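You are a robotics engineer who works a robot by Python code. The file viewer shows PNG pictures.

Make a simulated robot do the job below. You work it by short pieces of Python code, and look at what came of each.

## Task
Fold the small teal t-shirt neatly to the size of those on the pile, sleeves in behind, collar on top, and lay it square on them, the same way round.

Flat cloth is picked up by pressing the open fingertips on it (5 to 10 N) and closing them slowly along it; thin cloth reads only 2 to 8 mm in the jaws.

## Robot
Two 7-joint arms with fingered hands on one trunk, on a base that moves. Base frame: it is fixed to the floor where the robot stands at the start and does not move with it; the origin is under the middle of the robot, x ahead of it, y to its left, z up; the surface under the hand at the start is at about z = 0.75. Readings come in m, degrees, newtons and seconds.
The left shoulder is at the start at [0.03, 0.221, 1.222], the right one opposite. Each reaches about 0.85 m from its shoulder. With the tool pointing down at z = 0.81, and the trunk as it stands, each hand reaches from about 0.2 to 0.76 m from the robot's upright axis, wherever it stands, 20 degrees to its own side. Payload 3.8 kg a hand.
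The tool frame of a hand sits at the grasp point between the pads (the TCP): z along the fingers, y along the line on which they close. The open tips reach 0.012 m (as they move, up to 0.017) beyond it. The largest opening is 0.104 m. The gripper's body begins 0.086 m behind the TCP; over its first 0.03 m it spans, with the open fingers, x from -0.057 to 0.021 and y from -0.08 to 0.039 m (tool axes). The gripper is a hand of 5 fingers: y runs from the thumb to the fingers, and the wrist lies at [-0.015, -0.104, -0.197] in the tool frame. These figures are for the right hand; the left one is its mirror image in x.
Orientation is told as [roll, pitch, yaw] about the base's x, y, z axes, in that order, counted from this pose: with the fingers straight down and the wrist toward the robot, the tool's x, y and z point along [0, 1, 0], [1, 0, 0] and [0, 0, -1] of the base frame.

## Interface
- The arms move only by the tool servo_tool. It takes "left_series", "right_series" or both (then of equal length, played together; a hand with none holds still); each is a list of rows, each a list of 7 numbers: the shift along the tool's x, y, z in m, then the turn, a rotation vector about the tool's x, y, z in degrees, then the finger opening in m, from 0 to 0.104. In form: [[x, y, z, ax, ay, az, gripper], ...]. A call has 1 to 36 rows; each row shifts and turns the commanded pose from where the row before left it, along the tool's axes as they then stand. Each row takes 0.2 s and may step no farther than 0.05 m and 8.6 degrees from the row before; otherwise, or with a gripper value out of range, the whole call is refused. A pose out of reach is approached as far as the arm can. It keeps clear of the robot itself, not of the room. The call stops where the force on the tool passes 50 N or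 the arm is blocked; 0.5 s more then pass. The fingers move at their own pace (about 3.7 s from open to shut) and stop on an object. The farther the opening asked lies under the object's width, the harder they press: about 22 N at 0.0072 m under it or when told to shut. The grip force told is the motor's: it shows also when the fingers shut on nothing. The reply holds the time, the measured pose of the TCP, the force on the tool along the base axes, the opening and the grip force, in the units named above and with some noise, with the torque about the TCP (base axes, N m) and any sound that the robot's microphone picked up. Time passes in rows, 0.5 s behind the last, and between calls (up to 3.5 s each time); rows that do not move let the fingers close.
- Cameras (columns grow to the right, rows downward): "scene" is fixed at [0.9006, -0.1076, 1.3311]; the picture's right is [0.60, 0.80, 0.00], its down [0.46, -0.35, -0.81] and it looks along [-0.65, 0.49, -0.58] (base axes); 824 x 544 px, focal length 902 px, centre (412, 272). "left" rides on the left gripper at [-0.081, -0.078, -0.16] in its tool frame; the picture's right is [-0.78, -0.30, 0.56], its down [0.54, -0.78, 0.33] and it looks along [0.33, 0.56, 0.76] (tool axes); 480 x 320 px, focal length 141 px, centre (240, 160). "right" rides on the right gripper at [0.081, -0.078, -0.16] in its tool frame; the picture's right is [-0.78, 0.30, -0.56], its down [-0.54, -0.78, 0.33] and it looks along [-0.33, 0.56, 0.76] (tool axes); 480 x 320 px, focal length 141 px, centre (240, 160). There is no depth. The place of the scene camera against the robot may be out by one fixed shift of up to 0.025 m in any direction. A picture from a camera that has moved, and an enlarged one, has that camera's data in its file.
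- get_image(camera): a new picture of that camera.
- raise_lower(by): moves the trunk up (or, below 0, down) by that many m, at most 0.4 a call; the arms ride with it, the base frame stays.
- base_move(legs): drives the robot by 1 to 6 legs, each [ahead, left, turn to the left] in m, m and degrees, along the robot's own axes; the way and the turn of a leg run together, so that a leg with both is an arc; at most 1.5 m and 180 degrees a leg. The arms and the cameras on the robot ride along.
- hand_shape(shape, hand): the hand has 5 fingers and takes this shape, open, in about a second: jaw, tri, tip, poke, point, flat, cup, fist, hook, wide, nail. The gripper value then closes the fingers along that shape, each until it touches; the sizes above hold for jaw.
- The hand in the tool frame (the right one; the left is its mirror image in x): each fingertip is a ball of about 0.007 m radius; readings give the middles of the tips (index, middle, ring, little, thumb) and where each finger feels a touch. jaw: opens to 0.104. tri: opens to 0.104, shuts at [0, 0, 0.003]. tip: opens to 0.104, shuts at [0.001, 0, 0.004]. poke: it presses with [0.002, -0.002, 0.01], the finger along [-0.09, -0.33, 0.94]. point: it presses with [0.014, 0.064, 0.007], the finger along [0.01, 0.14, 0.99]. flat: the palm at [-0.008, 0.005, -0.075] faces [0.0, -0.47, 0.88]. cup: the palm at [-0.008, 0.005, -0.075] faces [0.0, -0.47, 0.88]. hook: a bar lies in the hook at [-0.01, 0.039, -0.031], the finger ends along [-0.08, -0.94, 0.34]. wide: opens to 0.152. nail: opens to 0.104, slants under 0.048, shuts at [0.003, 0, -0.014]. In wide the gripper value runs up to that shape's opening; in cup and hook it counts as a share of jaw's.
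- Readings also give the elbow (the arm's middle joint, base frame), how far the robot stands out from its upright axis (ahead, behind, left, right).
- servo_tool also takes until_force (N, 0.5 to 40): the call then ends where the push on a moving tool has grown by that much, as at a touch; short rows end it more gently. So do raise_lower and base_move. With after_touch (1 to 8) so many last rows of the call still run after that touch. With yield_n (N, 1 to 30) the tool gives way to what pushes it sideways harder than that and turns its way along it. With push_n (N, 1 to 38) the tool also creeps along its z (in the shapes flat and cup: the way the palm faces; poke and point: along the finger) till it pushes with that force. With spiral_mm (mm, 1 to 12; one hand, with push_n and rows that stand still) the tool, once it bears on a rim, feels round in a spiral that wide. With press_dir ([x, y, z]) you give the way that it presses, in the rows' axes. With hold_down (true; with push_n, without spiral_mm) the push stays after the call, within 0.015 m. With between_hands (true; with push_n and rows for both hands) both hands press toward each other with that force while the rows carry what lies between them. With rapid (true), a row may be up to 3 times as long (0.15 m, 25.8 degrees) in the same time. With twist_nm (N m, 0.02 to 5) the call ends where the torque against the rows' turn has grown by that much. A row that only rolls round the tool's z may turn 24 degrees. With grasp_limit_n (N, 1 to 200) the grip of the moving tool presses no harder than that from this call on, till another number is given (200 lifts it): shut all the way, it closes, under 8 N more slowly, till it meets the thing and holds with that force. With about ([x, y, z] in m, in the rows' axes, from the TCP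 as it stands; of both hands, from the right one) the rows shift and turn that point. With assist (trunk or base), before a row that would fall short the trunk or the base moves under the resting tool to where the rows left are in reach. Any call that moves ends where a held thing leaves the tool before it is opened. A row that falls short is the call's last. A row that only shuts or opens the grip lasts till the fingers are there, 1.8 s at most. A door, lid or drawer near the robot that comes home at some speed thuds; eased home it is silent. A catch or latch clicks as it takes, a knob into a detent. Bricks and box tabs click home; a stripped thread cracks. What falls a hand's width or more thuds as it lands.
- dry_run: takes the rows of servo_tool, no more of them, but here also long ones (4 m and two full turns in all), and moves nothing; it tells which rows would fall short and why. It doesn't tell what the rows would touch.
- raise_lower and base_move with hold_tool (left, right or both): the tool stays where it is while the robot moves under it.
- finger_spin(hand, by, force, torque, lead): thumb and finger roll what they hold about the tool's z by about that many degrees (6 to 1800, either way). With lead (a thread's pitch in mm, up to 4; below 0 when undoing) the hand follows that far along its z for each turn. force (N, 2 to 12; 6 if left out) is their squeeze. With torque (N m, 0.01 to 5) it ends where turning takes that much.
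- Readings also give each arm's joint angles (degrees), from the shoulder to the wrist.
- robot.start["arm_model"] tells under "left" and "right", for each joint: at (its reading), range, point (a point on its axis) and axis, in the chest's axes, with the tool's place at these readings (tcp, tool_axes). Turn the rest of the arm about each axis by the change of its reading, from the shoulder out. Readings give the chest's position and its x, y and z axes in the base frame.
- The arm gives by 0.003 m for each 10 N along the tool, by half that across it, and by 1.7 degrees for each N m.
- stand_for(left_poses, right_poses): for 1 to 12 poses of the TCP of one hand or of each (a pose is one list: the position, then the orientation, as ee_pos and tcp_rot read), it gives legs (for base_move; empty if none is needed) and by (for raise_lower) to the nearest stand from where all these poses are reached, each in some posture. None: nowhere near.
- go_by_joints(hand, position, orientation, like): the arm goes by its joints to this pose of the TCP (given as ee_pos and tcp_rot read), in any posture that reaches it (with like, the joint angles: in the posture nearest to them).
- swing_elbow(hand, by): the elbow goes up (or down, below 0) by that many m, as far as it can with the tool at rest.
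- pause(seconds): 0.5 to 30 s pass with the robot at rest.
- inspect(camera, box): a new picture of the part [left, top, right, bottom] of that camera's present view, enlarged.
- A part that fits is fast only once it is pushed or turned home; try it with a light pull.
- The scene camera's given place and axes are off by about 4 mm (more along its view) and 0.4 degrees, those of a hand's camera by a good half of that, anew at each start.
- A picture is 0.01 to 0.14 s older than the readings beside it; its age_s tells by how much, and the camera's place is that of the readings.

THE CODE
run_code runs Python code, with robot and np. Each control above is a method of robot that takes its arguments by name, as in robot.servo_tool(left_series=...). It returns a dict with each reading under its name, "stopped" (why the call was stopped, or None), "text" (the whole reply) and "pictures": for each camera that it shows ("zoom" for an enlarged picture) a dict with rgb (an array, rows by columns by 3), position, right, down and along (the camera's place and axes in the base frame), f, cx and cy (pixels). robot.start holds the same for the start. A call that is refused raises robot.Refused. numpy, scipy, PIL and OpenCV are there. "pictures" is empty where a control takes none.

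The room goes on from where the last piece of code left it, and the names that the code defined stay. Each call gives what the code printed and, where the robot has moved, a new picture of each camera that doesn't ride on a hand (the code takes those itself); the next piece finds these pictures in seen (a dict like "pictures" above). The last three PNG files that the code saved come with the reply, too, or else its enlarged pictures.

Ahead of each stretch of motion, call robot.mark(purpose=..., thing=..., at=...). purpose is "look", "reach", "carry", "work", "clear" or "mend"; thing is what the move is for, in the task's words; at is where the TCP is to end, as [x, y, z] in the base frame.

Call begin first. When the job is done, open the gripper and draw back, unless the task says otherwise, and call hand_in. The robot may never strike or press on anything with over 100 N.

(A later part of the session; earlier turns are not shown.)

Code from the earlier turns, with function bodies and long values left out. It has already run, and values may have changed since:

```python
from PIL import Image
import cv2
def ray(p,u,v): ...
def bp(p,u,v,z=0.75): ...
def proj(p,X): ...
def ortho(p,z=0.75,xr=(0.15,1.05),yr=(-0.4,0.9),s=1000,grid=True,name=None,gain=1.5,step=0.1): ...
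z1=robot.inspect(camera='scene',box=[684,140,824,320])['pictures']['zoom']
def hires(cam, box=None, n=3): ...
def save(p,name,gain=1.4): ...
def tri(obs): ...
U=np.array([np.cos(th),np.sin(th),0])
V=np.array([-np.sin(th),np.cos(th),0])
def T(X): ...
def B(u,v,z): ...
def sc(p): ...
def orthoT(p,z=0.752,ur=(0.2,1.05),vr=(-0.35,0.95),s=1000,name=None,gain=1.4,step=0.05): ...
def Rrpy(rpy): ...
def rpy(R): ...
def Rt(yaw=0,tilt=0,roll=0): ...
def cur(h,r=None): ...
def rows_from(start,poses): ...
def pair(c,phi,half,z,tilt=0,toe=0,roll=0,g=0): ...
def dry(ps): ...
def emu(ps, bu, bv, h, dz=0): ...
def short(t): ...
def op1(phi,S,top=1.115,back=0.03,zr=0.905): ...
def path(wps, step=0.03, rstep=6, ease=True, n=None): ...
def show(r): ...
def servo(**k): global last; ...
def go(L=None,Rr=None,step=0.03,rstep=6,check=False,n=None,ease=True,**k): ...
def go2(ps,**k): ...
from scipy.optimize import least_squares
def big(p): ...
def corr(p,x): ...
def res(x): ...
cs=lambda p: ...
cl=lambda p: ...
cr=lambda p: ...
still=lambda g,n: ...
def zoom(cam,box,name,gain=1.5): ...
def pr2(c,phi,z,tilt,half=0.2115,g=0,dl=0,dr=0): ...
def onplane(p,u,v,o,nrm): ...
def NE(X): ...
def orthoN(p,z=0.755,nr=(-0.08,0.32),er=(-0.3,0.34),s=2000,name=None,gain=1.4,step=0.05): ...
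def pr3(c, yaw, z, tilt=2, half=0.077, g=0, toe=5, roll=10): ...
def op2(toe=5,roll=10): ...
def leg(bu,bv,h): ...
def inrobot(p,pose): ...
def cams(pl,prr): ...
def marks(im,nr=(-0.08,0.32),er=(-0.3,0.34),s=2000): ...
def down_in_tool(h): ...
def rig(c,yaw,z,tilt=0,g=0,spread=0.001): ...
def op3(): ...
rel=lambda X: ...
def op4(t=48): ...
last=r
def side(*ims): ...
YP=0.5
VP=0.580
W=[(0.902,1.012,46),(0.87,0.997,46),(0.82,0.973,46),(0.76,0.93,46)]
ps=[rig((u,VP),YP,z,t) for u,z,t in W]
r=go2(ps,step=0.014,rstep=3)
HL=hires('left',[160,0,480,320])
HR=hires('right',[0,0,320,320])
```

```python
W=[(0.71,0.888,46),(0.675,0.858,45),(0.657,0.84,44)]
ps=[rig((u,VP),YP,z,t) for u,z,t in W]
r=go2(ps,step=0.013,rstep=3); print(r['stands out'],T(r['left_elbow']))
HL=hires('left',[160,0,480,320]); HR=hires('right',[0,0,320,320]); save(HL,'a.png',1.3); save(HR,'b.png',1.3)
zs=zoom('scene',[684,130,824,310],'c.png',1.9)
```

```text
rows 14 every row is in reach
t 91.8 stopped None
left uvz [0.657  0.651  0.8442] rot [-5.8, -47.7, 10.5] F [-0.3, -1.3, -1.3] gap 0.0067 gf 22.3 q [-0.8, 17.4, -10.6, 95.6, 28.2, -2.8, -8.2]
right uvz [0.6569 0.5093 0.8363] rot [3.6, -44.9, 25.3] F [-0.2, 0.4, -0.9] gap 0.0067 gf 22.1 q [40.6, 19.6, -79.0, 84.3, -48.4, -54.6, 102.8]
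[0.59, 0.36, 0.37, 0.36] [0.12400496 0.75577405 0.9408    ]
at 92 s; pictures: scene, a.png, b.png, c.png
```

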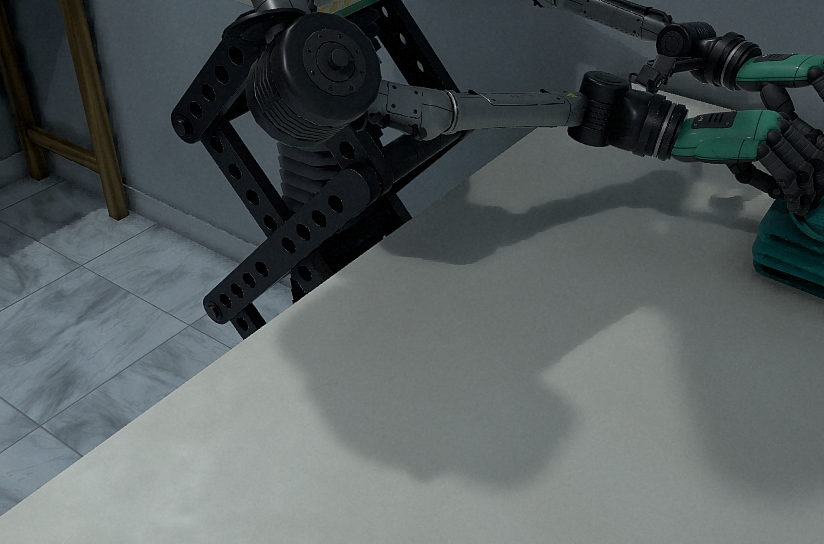

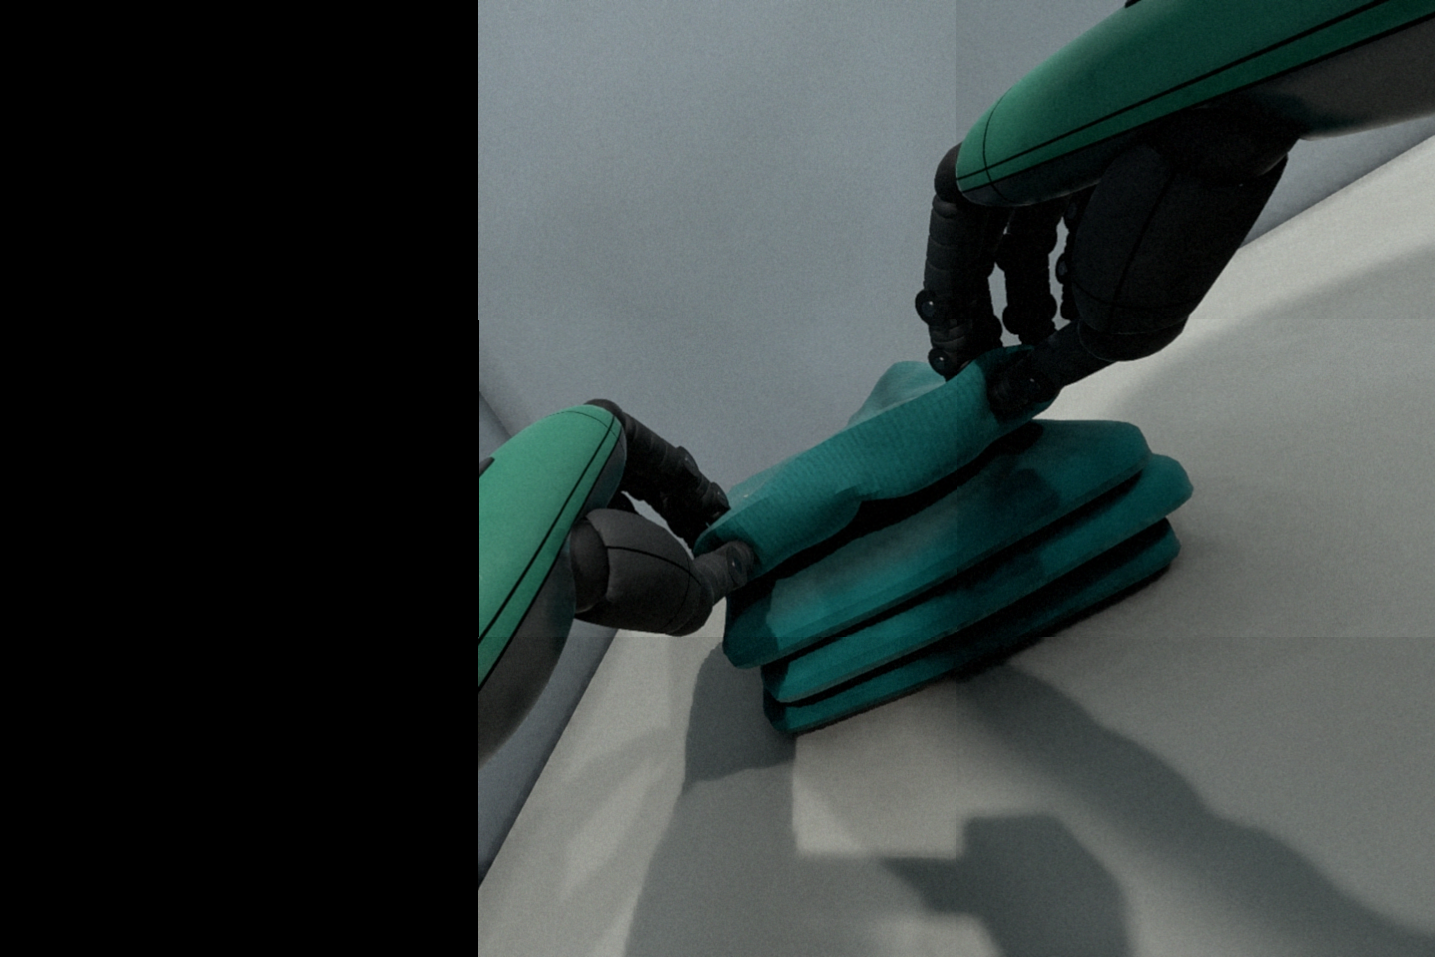

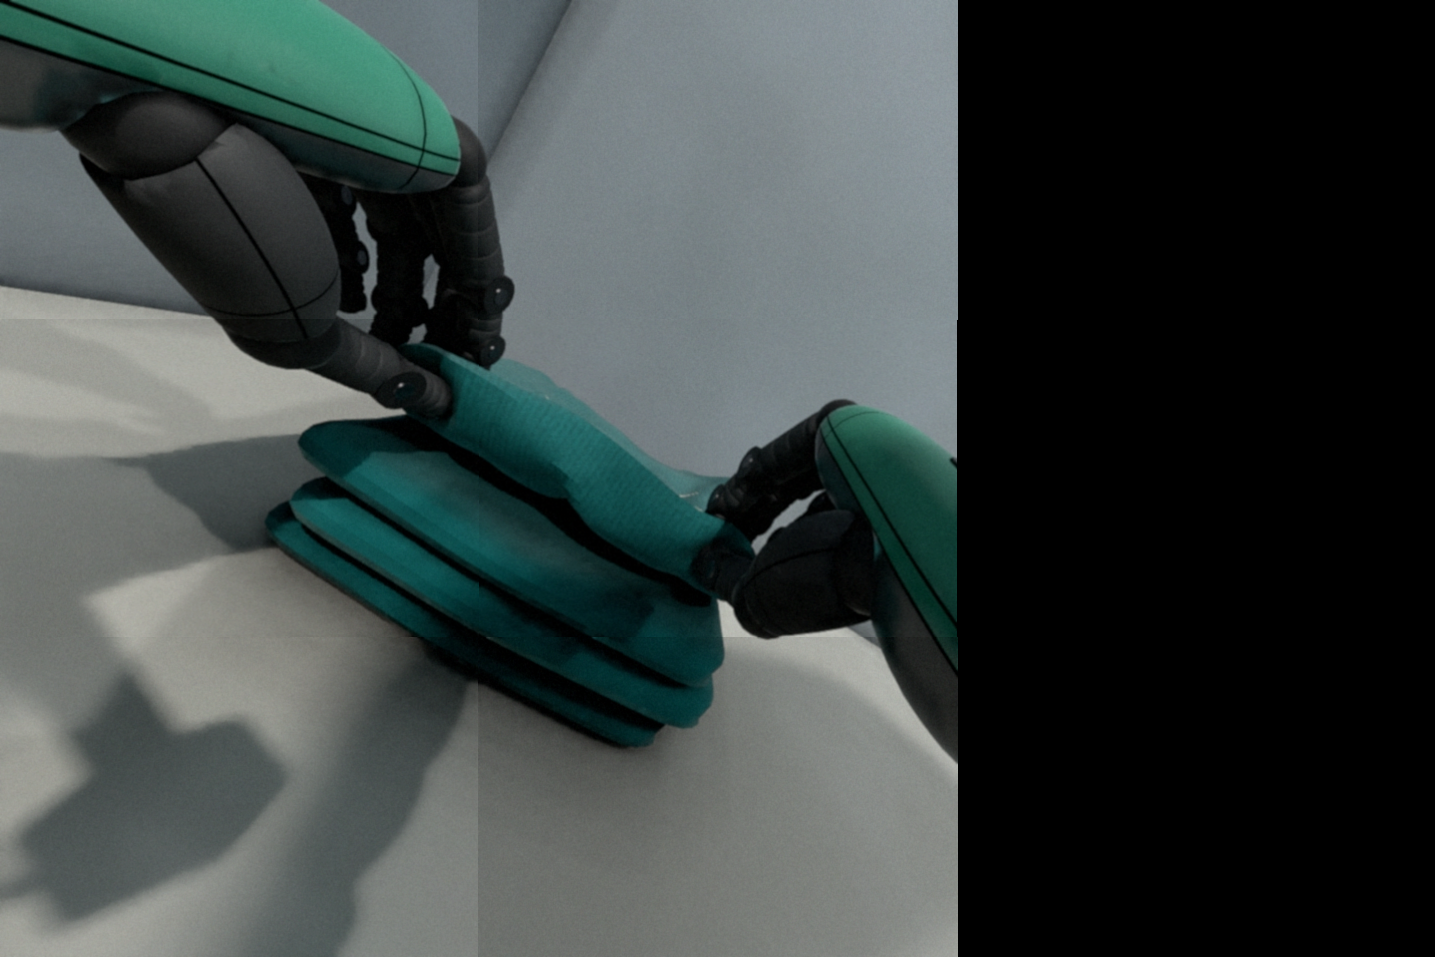

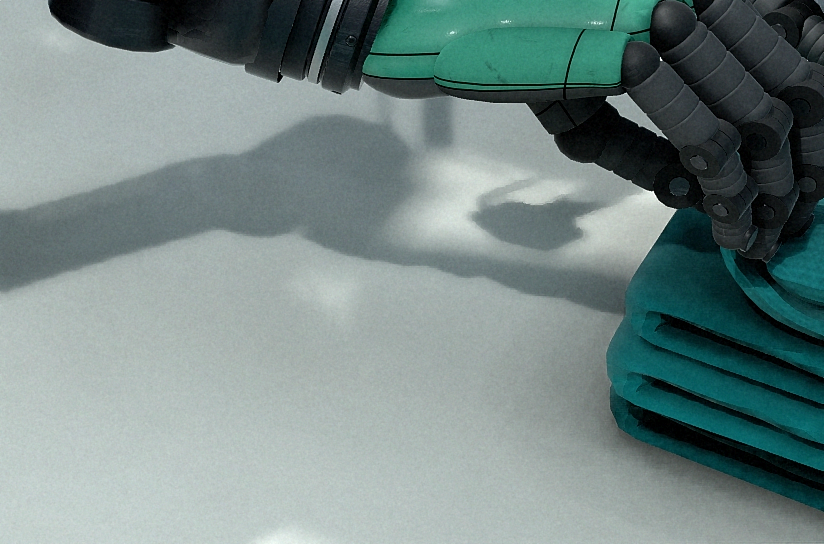

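```python
for nm,a,b in(('pile NR',(1143,440),(720,668)),('pile NL',(738,664),(300,442)),('kink',(860,490),(562,475)),('loop L',(705,535),(415,346))):
    X,e=tri([(cl(HL),*a),(cr(HR),*b)]); print(nm,T(X).round(3),e)
for a in((850,615),(1000,540)): print('L edge',T(bp(cl(HL),*a,0.795)).round(3))
for a in((420,535),(560,625)): print('R edge',T(bp(cr(HR),*a,0.795)).round(3))
print('scene',T(bp(cs(zs),628,300,0.803)).round(3),T(onplane(cs(zs),722,250,B(0,0.49,0),V)).round(3),T(onplane(cs(zs),780,325,B(0,0.49,0),V)).round(3))
```

```text
pile NR [0.676 0.467 0.783] [array([5.4, 4. ]), array([ 1.7, -4.8])]
pile NL [0.623 0.662 0.81 ] [array([6.3, 9.2]), array([  7. , -10.1])]
kink [0.651 0.586 0.838] [array([3.6, 4.4]), array([ 2.6, -4.8])]
loop L [0.623 0.644 0.861] [array([6.6, 7.5]), array([  4.2, -10. ])]
L edge [0.649 0.617 0.795]
L edge [0.645 0.551 0.795]
R edge [0.626 0.614 0.795]
R edge [0.62  0.552 0.795]
scene [0.637 0.496 0.803] [0.663 0.49  0.837] [0.688 0.49  0.816]
at 92 s; pictures: none, as the robot has not moved
```

```python
r=go2([rig((0.654,VP),YP,0.833,43)],n=3)
robot.mark(purpose='clear',thing='small teal t-shirt',at=list(rig((0.60,VP),YP,0.98,10)[0][0]))
r=servo(left_series=[[0,0,0,0,0,0,0.03]],right_series=[[0,0,0,0,0,0,0.03]])
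zs=zoom('scene',[684,130,824,310],'c.png',1.9)
zoom('left',[200,90,410,230],'a.png',1.5);zoom('right',[70,90,280,230],'b.png',1.5)
```

```text
rows 3 every row is in reach
t 93.2 stopped None
left uvz [0.653  0.6511 0.837 ] rot [-6.3, -46.6, 11.3] F [0.0, -1.5, -1.2] gap 0.0067 gf 22.0 q [-1.6, 16.4, -9.9, 95.7, 27.8, -3.6, -8.4]
right uvz [0.6549 0.509  0.8296] rot [3.0, -43.9, 25.8] F [-0.1, 0.0, -0.6] gap 0.0067 gf 22.4 q [40.3, 19.4, -79.0, 83.8, -47.8, -54.4, 102.2]
t 94.5 stopped None
left uvz [0.6527 0.6508 0.8385] rot [-6.4, -46.7, 11.4] F [0.0, -1.2, 1.4] gap 0.0311 gf 0.1 q [-1.6, 16.4, -9.9, 95.9, 27.8, -3.7, -8.4]
right uvz [0.6544 0.5088 0.83  ] rot [3.0, -44.0, 25.8] F [-0.3, 0.3, 1.2] gap 0.0307 gf 0.0 q [40.3, 19.4, -79.0, 83.8, -47.8, -54.4, 102.2]
at 96 s; pictures: scene, c.png, a.png, b.png
```

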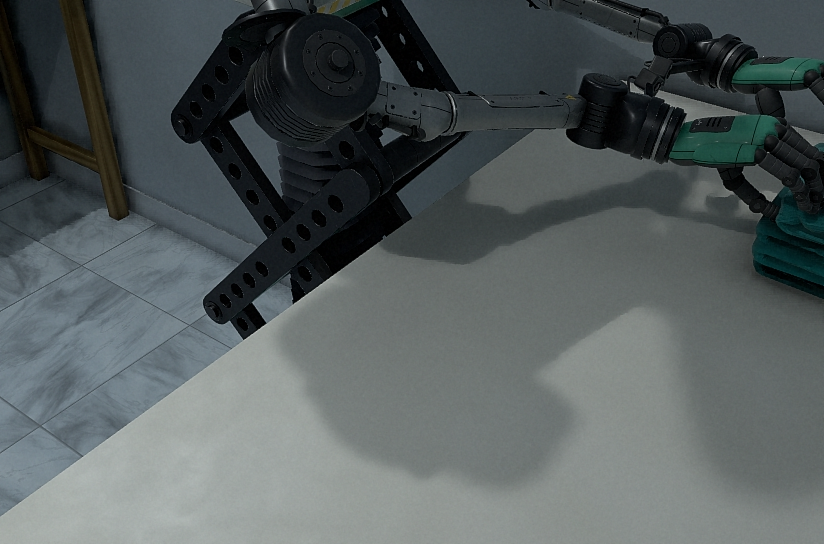

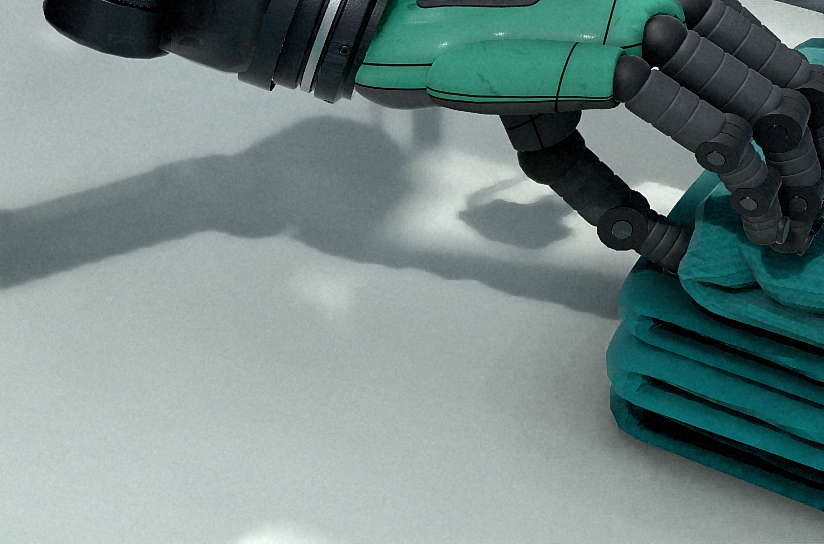

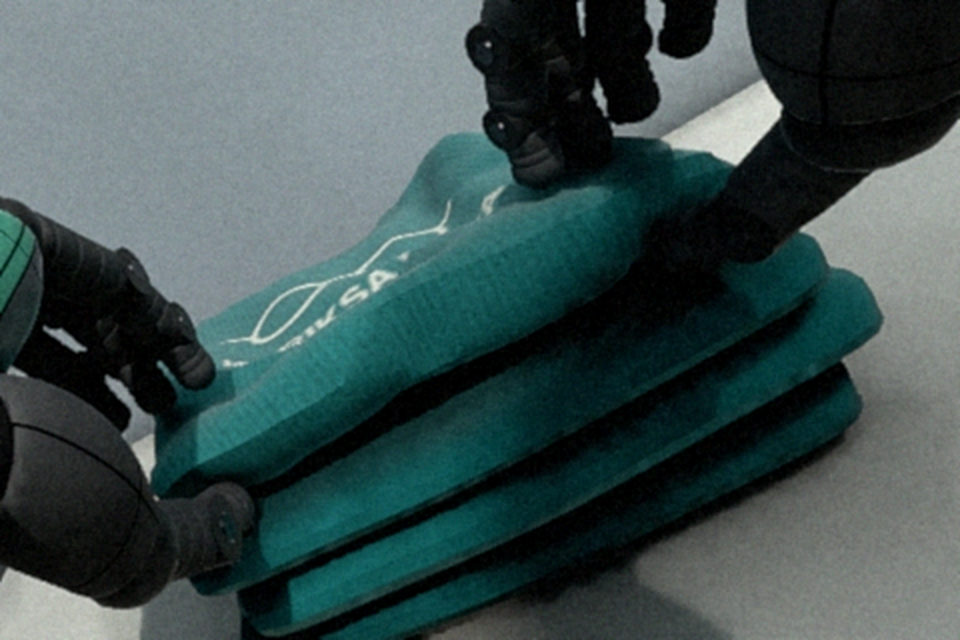

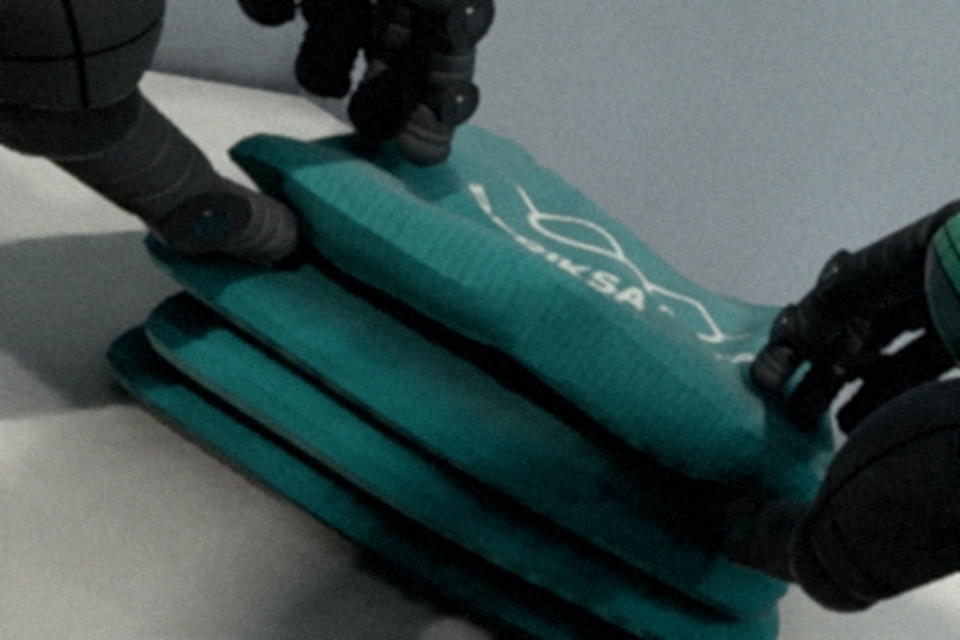

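```python
a=rig((0.622,VP),YP,0.839,43,g=0.036); b=rig((0.60,VP),YP,0.875,38,g=0.045,spread=0.006)
c=((B(0.60,0.655,0.99),Rt(-5,22,-5),0.06),(B(0.62,0.44,0.99),Rt(5,12,3),0.06))
r=go2([a,b,c],step=0.022,rstep=5); print(r['stands out'],T(r['left_elbow']))
HL=hires('left',[160,0,480,320]); HR=hires('right',[0,0,320,320]); save(HL,'a.png',1.3); save(HR,'b.png',1.3)
side(orthoT(cl(HL),z=0.825,ur=(0.58,0.95),vr=(0.42,0.75),s=2000,gain=1.7),orthoT(cr(HR),z=0.825,ur=(0.58,0.95),vr=(0.42,0.75),s=2000,gain=1.7)).save('c.png')
```

```text
rows 13 every row is in reach
t 99.4 stopped None
left uvz [0.6003 0.6545 0.9894] rot [-4.6, -22.0, 11.0] F [-0.6, -0.6, -0.7] gap 0.0588 gf 0.2 q [8.0, 14.5, -2.0, 127.9, 17.3, -70.8, 6.7]
right uvz [0.6201 0.4394 0.9898] rot [3.4, -12.2, 21.1] F [-0.4, -0.2, -0.3] gap 0.0588 gf 0.0 q [53.5, 30.1, -58.5, 113.9, 17.9, -83.6, 61.3]
[0.58, 0.36, 0.35, 0.41] [0.16833064 0.74666726 0.9431    ]
at 99 s; pictures: scene, a.png, b.png, c.png
```

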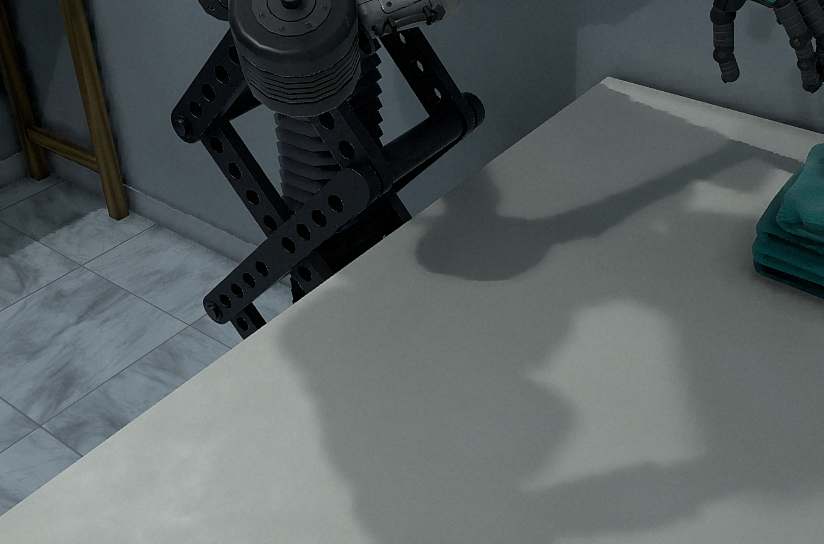

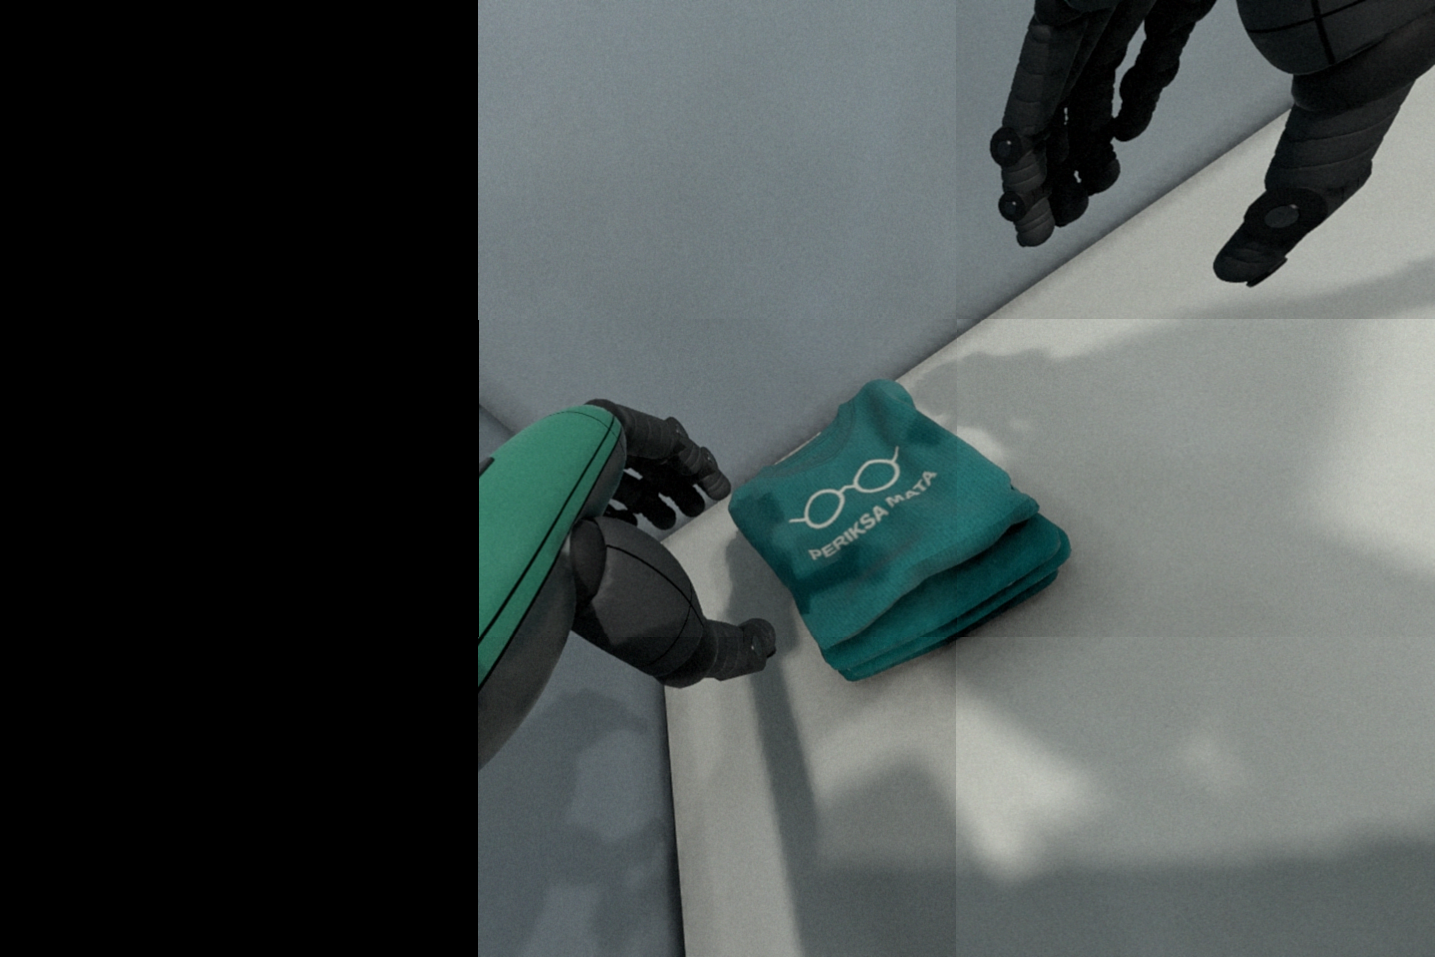

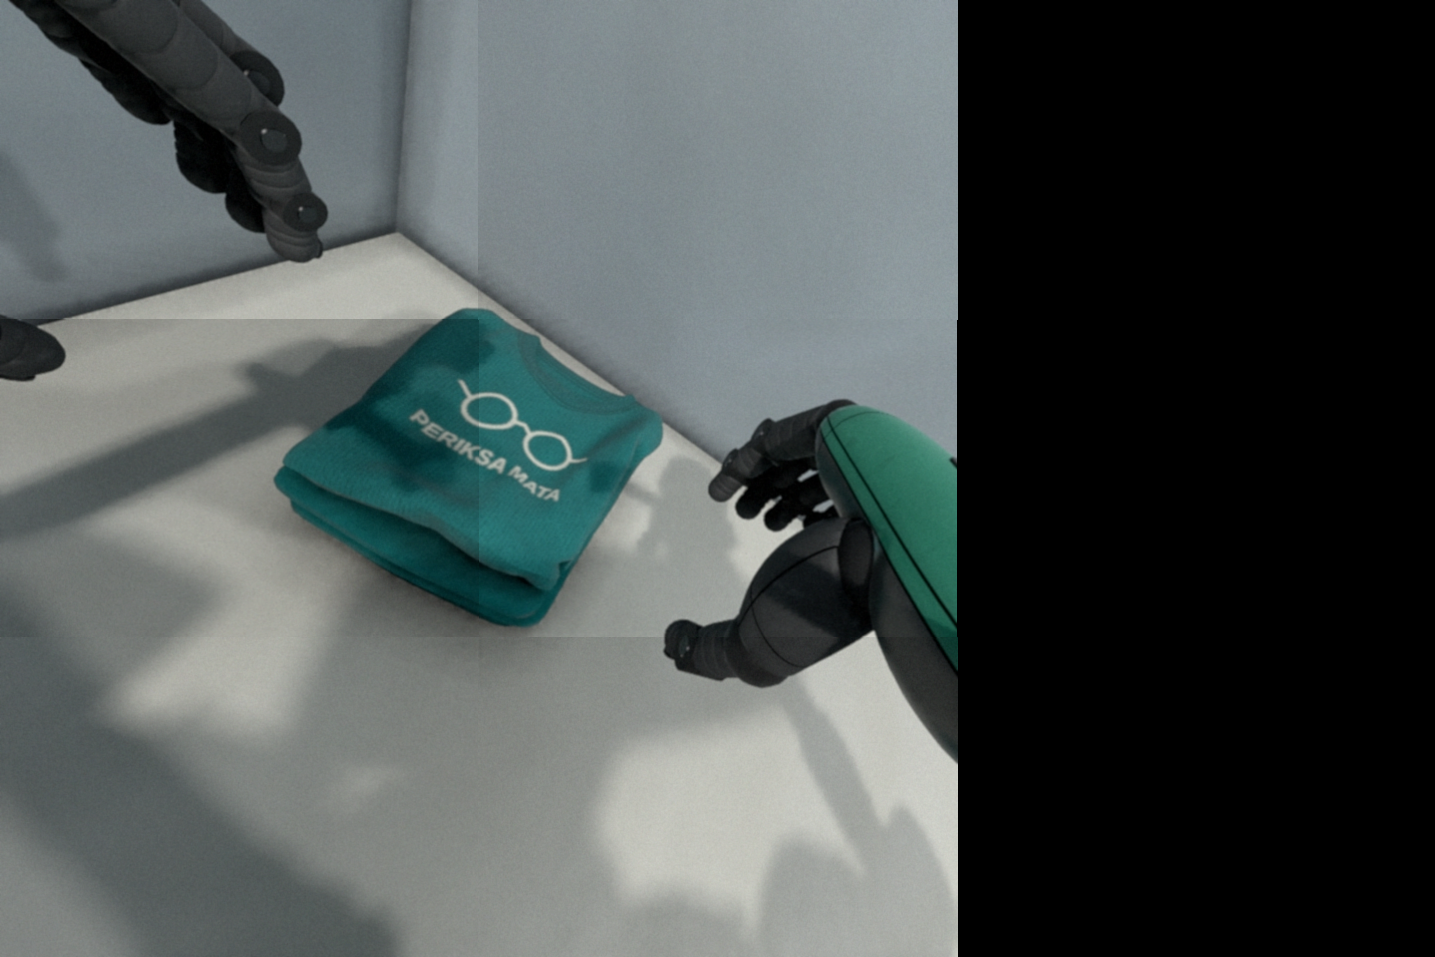

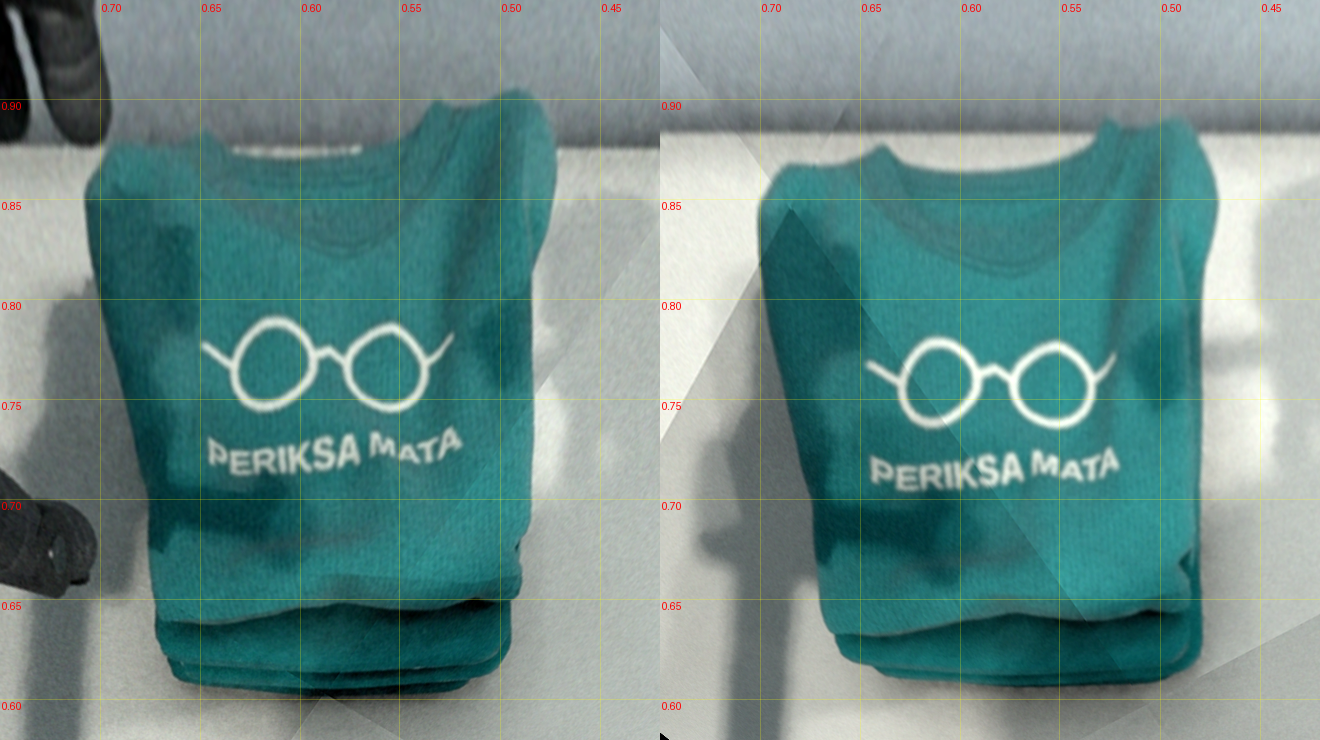

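```python
ZL=robot.inspect(camera='left',box=[225,120,390,230])['pictures']['zoom']
def hz(cam,box):
    l,t,r_,b=box; ims=[]
    out=[robot.inspect(camera=cam,box=[x,y,x+81,y+54])['pictures']['zoom'] for x in range(l,r_,81) for y in range(t,b,54)]
    f=out[0]['f'];k=f/140.6; Wb=int(k*(r_-l));Hb=int(k*(b-t)); cx=(240-l)*k; cy=(160-t)*k; bigim=np.zeros((Hb,Wb,3),np.float32)
    for p in out:
        s_=f/p['f']; M=np.array([[s_,0,cx-p['cx']*s_],[0,s_,cy-p['cy']*s_]])
        w=cv2.warpAffine(p['rgb'],M,(Wb,Hb),borderMode=cv2.BORDER_REPLICATE); m=cv2.warpAffine(np.ones(p['rgb'].shape[:2],np.uint8),M,(Wb,Hb),flags=cv2.INTER_NEAREST)>0; bigim[m]=w[m]
    q=dict(out[0]); q.update(rgb=bigim.astype(np.uint8),cx=cx,cy=cy,f=f); return q
ZL=hz('left',[220,122,382,230]); ZR=hz('right',[76,101,238,209]); save(ZL,'a.png',1.4); save(ZR,'b.png',1.4)
zs=zoom('scene',[700,130,824,310],'c.png',1.9)
print(T(ZL['position']),T(ZR['position']))
```

```text
[0.46054518 0.60047627 1.1147    ] [0.50346739 0.49999043 1.133     ]
at 99 s; pictures: a.png, b.png, c.png
```

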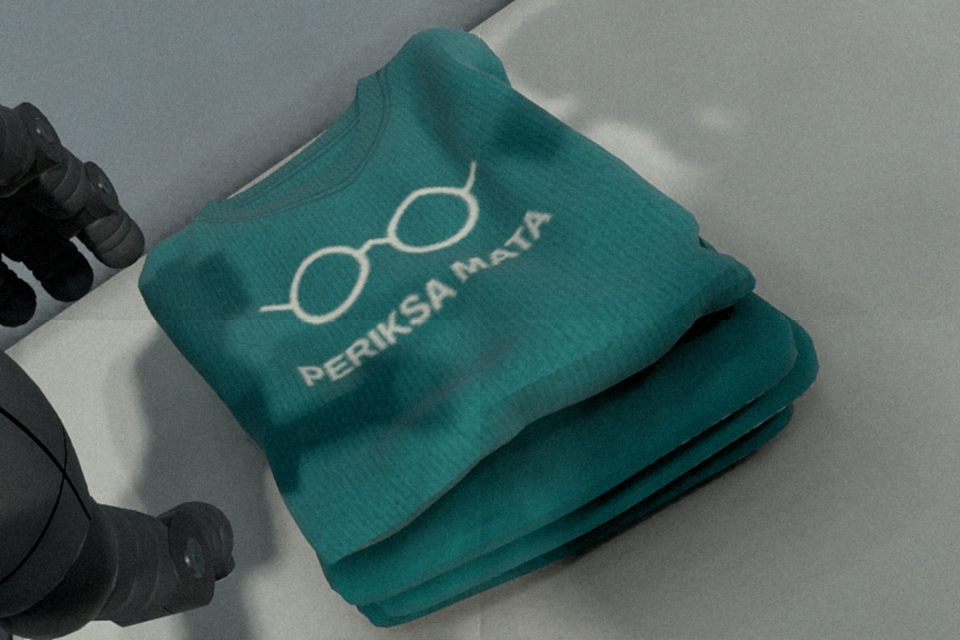

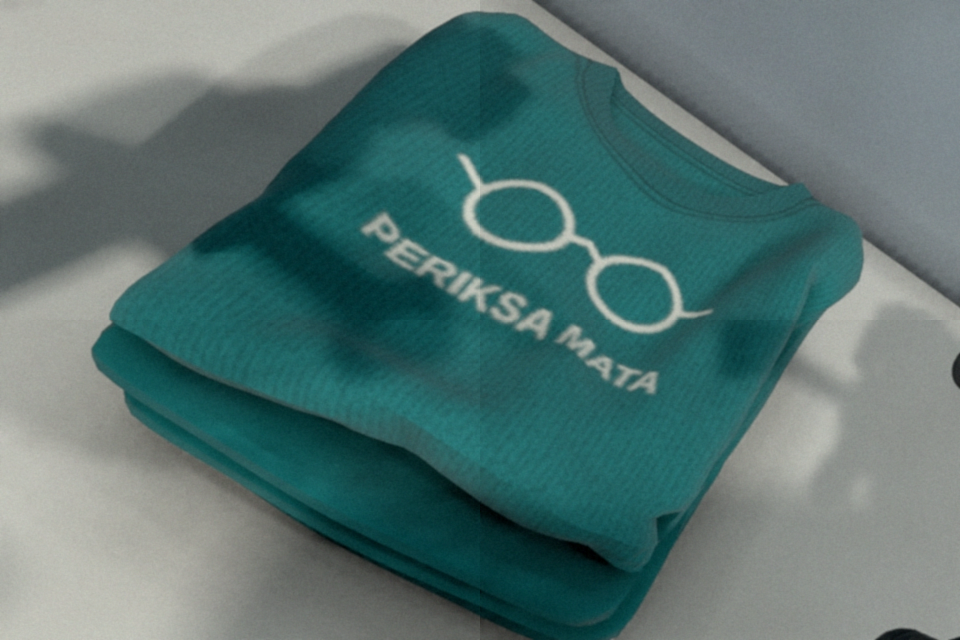

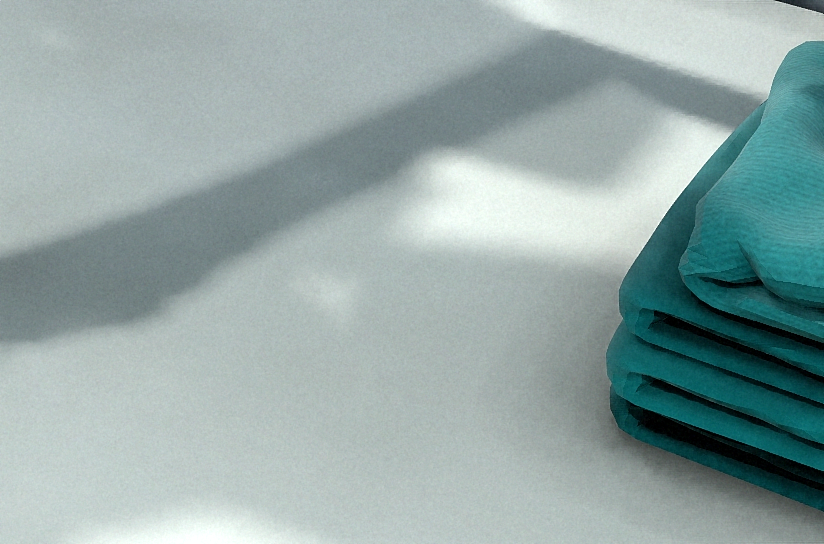

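```python
M={'templeL':((261,309),(459,155)),'templeR':((475,163),(711,312)),'ring1':((329,285),(519,215)),'ring2':((434,220),(636,293)),'P':((299,369),(380,212)),'A':((551,219),(655,393)),
'colR':((360,80),(802,184)),'colL':((210,202),(616,69)),'NL':((331,562),(111,320)),'NR':((753,285),(640,570)),'shR':((435,30),(850,222)),'shL':((147,255),(510,15))}
tip=lambda h,i:cur(h)[0]+cur(h)[1]@np.array(last[h+'_fingertips'][i])
def sh(p,d): q=dict(p); q['position']=np.array(p['position'])+d; return q
def res2(x):
    d=x[:3]; a=np.r_[x[3:6],0,0,0]; b=np.r_[x[6:9],0,0,0]; r=[]
    Lc=lambda p:sh(corr(cl(p),a),d/2); Rc=lambda p:sh(corr(cr(p),b),-d/2)
    r+=list((proj(Lc(HL),tip('right',0)-d/2)[0]-(1036,228))/4)+list((proj(Lc(HL),tip('right',4)-d/2)[0]-(1237,262))/5)
    r+=list((proj(Rc(HR),tip('left',0)+d/2)[0]-(295,243))/4)+list((proj(Rc(HR),tip('left',4)+d/2)[0]-(45,355))/5)
    r+=list((proj(Lc(HL),tip('left',0)+d/2)[0]-(718,488))/3)+list((proj(Rc(HR),tip('right',0)-d/2)[0]-(721,489))/3)
    for k in list(M)[:8]: r+=list(np.ravel(tri([(Lc(ZL),*M[k][0]),(Rc(ZR),*M[k][1])])[1] if False else [proj(p,tri([(Lc(ZL),*M[k][0]),(Rc(ZR),*M[k][1])])[0])[0]-m for p,m in((Lc(ZL),M[k][0]),(Rc(ZR),M[k][1]))])/2)
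    r.append((tri([(Lc(HL),665,541),(Rc(HR),400,232)])[0][2]-0.749)/0.006)
    r.append((np.linalg.norm(tri([(Lc(ZL),*M['ring1'][0]),(Rc(ZR),*M['ring1'][1])])[0]-tri([(Lc(ZL),*M['ring2'][0]),(Rc(ZR),*M['ring2'][1])])[0])-0.058)/0.001)
    return np.r_[r,d/0.006,x[3:9]/0.006]
so=least_squares(res2,np.zeros(9),x_scale=0.005,diff_step=None); x=so.x; print(so.cost,x.round(4))
Lc=lambda p:sh(corr(cl(p),np.r_[x[3:6],0,0,0]),x[:3]/2); Rc=lambda p:sh(corr(cr(p),np.r_[x[6:9],0,0,0]),-x[:3]/2)
for k,(a,b) in M.items():
    X,e=tri([(Lc(ZL),*a),(Rc(ZR),*b)]); print(k,T(X).round(3),e)
print('corner',T(tri([(Lc(HL),665,541),(Rc(HR),400,232)])[0]).round(3))
print('pile front',T(bp(Lc(ZL),600,490,0.803)).round(3),T(bp(Rc(ZR),330,490,0.803)).round(3))
print('scene NR',T(tri([(cs(zs),682,270),(Lc(ZL),753,285),(Rc(ZR),640,570)])[0]).round(3),'pile',T(tri([(cs(zs),622,305),(Lc(ZL),797,355),(Rc(ZR),612,618)])[0]).round(3))
```

```text
20.171222243459507 [ 0.0007 -0.0097 -0.0032 -0.0102  0.0001  0.0043 -0.0111  0.0094  0.0005]
templeL [0.769 0.646 0.825] [array([0.3, 0. ]), array([-0.1, -0.3])]
templeR [0.777 0.522 0.82 ] [array([0.8, 0.2]), array([-0.1, -0.8])]
ring1 [0.762 0.612 0.821] [array([-0.7, -0.4]), array([-0.2,  0.8])]
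ring2 [0.764 0.554 0.816] [array([-0.4, -0.3]), array([-0.1,  0.4])]
P [0.718 0.642 0.83 ] [array([-0.9, -0.6]), array([-0.2,  1.2])]
A [0.717 0.52  0.826] [array([0.3, 0. ]), array([-0.1, -0.3])]
colR [0.924 0.526 0.799] [array([1.1, 0.4]), array([-0. , -1.3])]
colL [0.916 0.649 0.793] [array([0.6, 0.2]), array([-0.1, -0.8])]
NL [0.637 0.666 0.822] [array([-0.1, -0.1]), array([-0.1,  0.2])]
NR [0.657 0.485 0.807] [array([2.8, 0.8]), array([-0. , -2.2])]
shR [0.865 0.489 0.84 ] [array([-4.5, -2.3]), array([-0.8,  4.8])]
shL [0.883 0.697 0.809] [array([1.7, 0.7]), array([-0.2, -2.4])]
corner [0.958 0.845 0.761]
pile front [0.622 0.572 0.803] [0.629 0.588 0.803]
scene NR [0.65  0.489 0.823] pile [0.635 0.489 0.802]
at 99 s; pictures: none, as the robot has not moved
```

```python
def rg(u,z,t,g,du=0.0035):
    l,r_=rig((u,VP),YP,z,t,g=g); return (l[0]-du*U,l[1],g),(r_[0]+du*U,r_[1],g)
ps=[rg(0.61,0.875,40,0.04),rg(0.63,0.841,45,0.035),rg(0.663,0.838,45,0.035)]
robot.mark(purpose='mend',thing='small teal t-shirt',at=list(ps[-1][0][0]))
r=go2(ps,step=0.02,rstep=5)
zs=zoom('scene',[700,130,824,310],'c.png',1.9)
zoom('left',[200,90,410,230],'a.png',1.5);zoom('right',[70,90,280,230],'b.png',1.5)
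```

```text
rows 14 every row is in reach
t 102.7 stopped None
left uvz [0.6586 0.6502 0.8418] rot [-5.9, -48.3, 11.0] F [-0.7, -1.6, -1.6] gap 0.0367 gf 0.0 q [-0.5, 17.0, -10.9, 94.6, 21.6, -1.4, -1.9]
right uvz [0.666  0.5088 0.8334] rot [2.9, -45.5, 25.9] F [-2.0, -0.3, 1.3] gap 0.0349 gf 0.1 q [40.9, 18.6, -78.5, 81.6, -49.8, -53.3, 103.8]
at 103 s; pictures: scene, c.png, a.png, b.png
```

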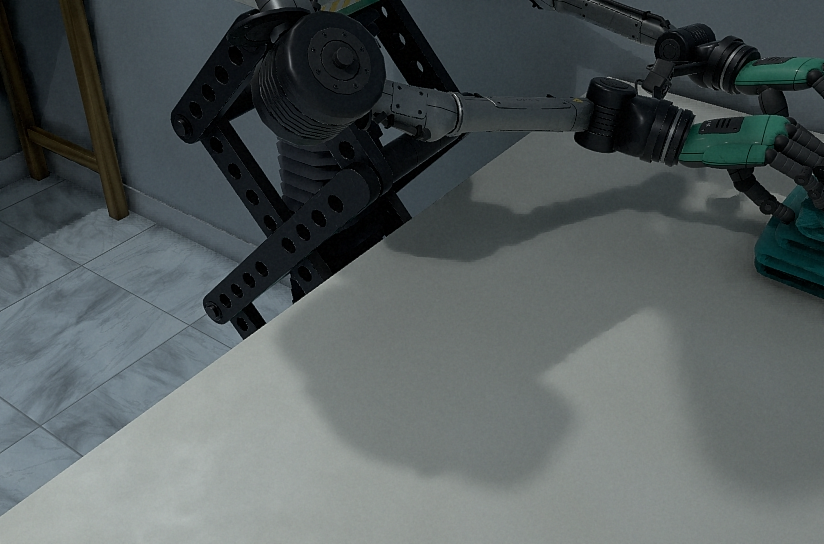

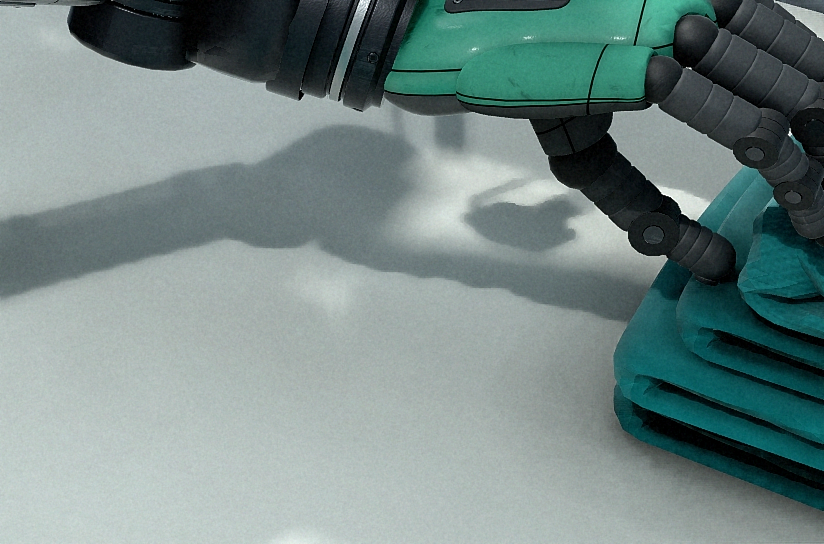

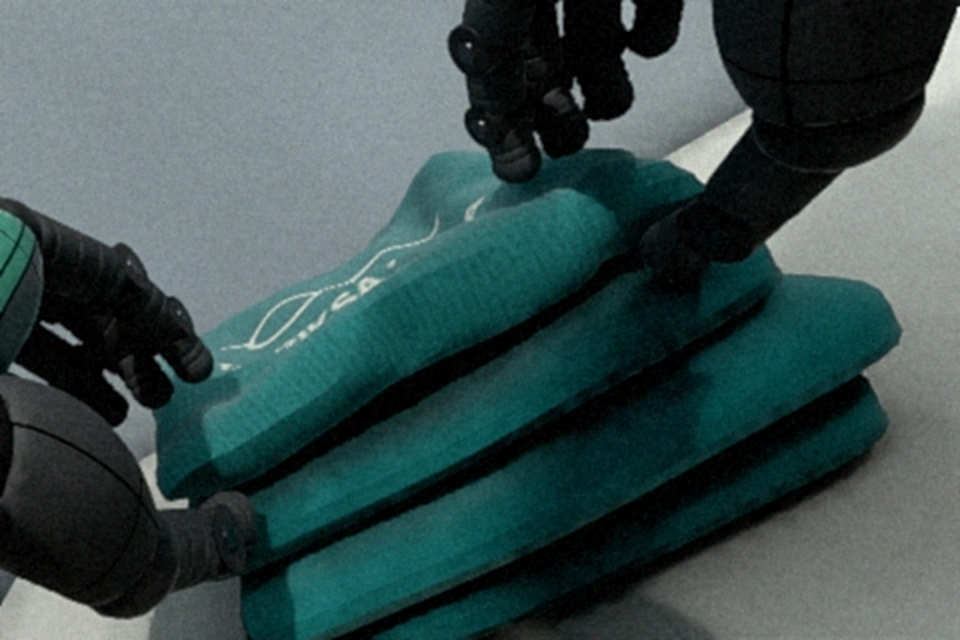

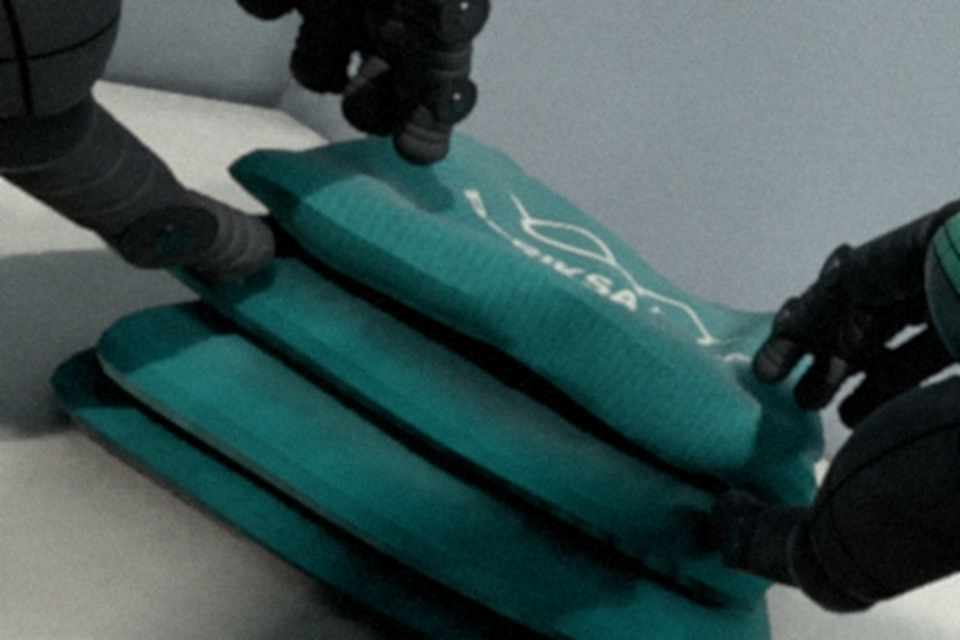

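```python
HL=hires('left',[160,107,480,320]); HR=hires('right',[0,107,320,320])
side(orthoT(Lc(HL),z=0.798,ur=(0.58,0.75),vr=(0.44,0.72),s=2500,gain=1.9,step=0.02),orthoT(Rc(HR),z=0.798,ur=(0.58,0.75),vr=(0.44,0.72),s=2500,gain=1.9,step=0.02)).save('a.png')
def crop(p,box,k=2.2,g=2.0):
    uv=lambda u,v:((u-412)*p['f']/901.7+p['cx'],(v-272)*p['f']/901.7+p['cy'])
    a=uv(*box[:2]);b=uv(*box[2:]); return Image.fromarray(np.clip(p['rgb']*g,0,255).astype(np.uint8)).transform((int((box[2]-box[0])*7),int((box[3]-box[1])*7)),Image.EXTENT,(*a,*b),Image.BICUBIC)
bx=[740,180,824,310]
side(crop(z1,bx),crop(zs,bx)).save('b.png')
for h in('left','right'): print(h,T(tip(h,4)).round(4),T(tip(h,0)).round(4),last[h+'_moment'])
```

```text
left [0.6431 0.6509 0.82  ] [0.6772 0.6421 0.8585] [0.06, -0.26, 0.23]
right [0.6514 0.506  0.8136] [0.6852 0.5183 0.8486] [0.03, -0.05, -0.04]
at 103 s; pictures: a.png, b.png
```

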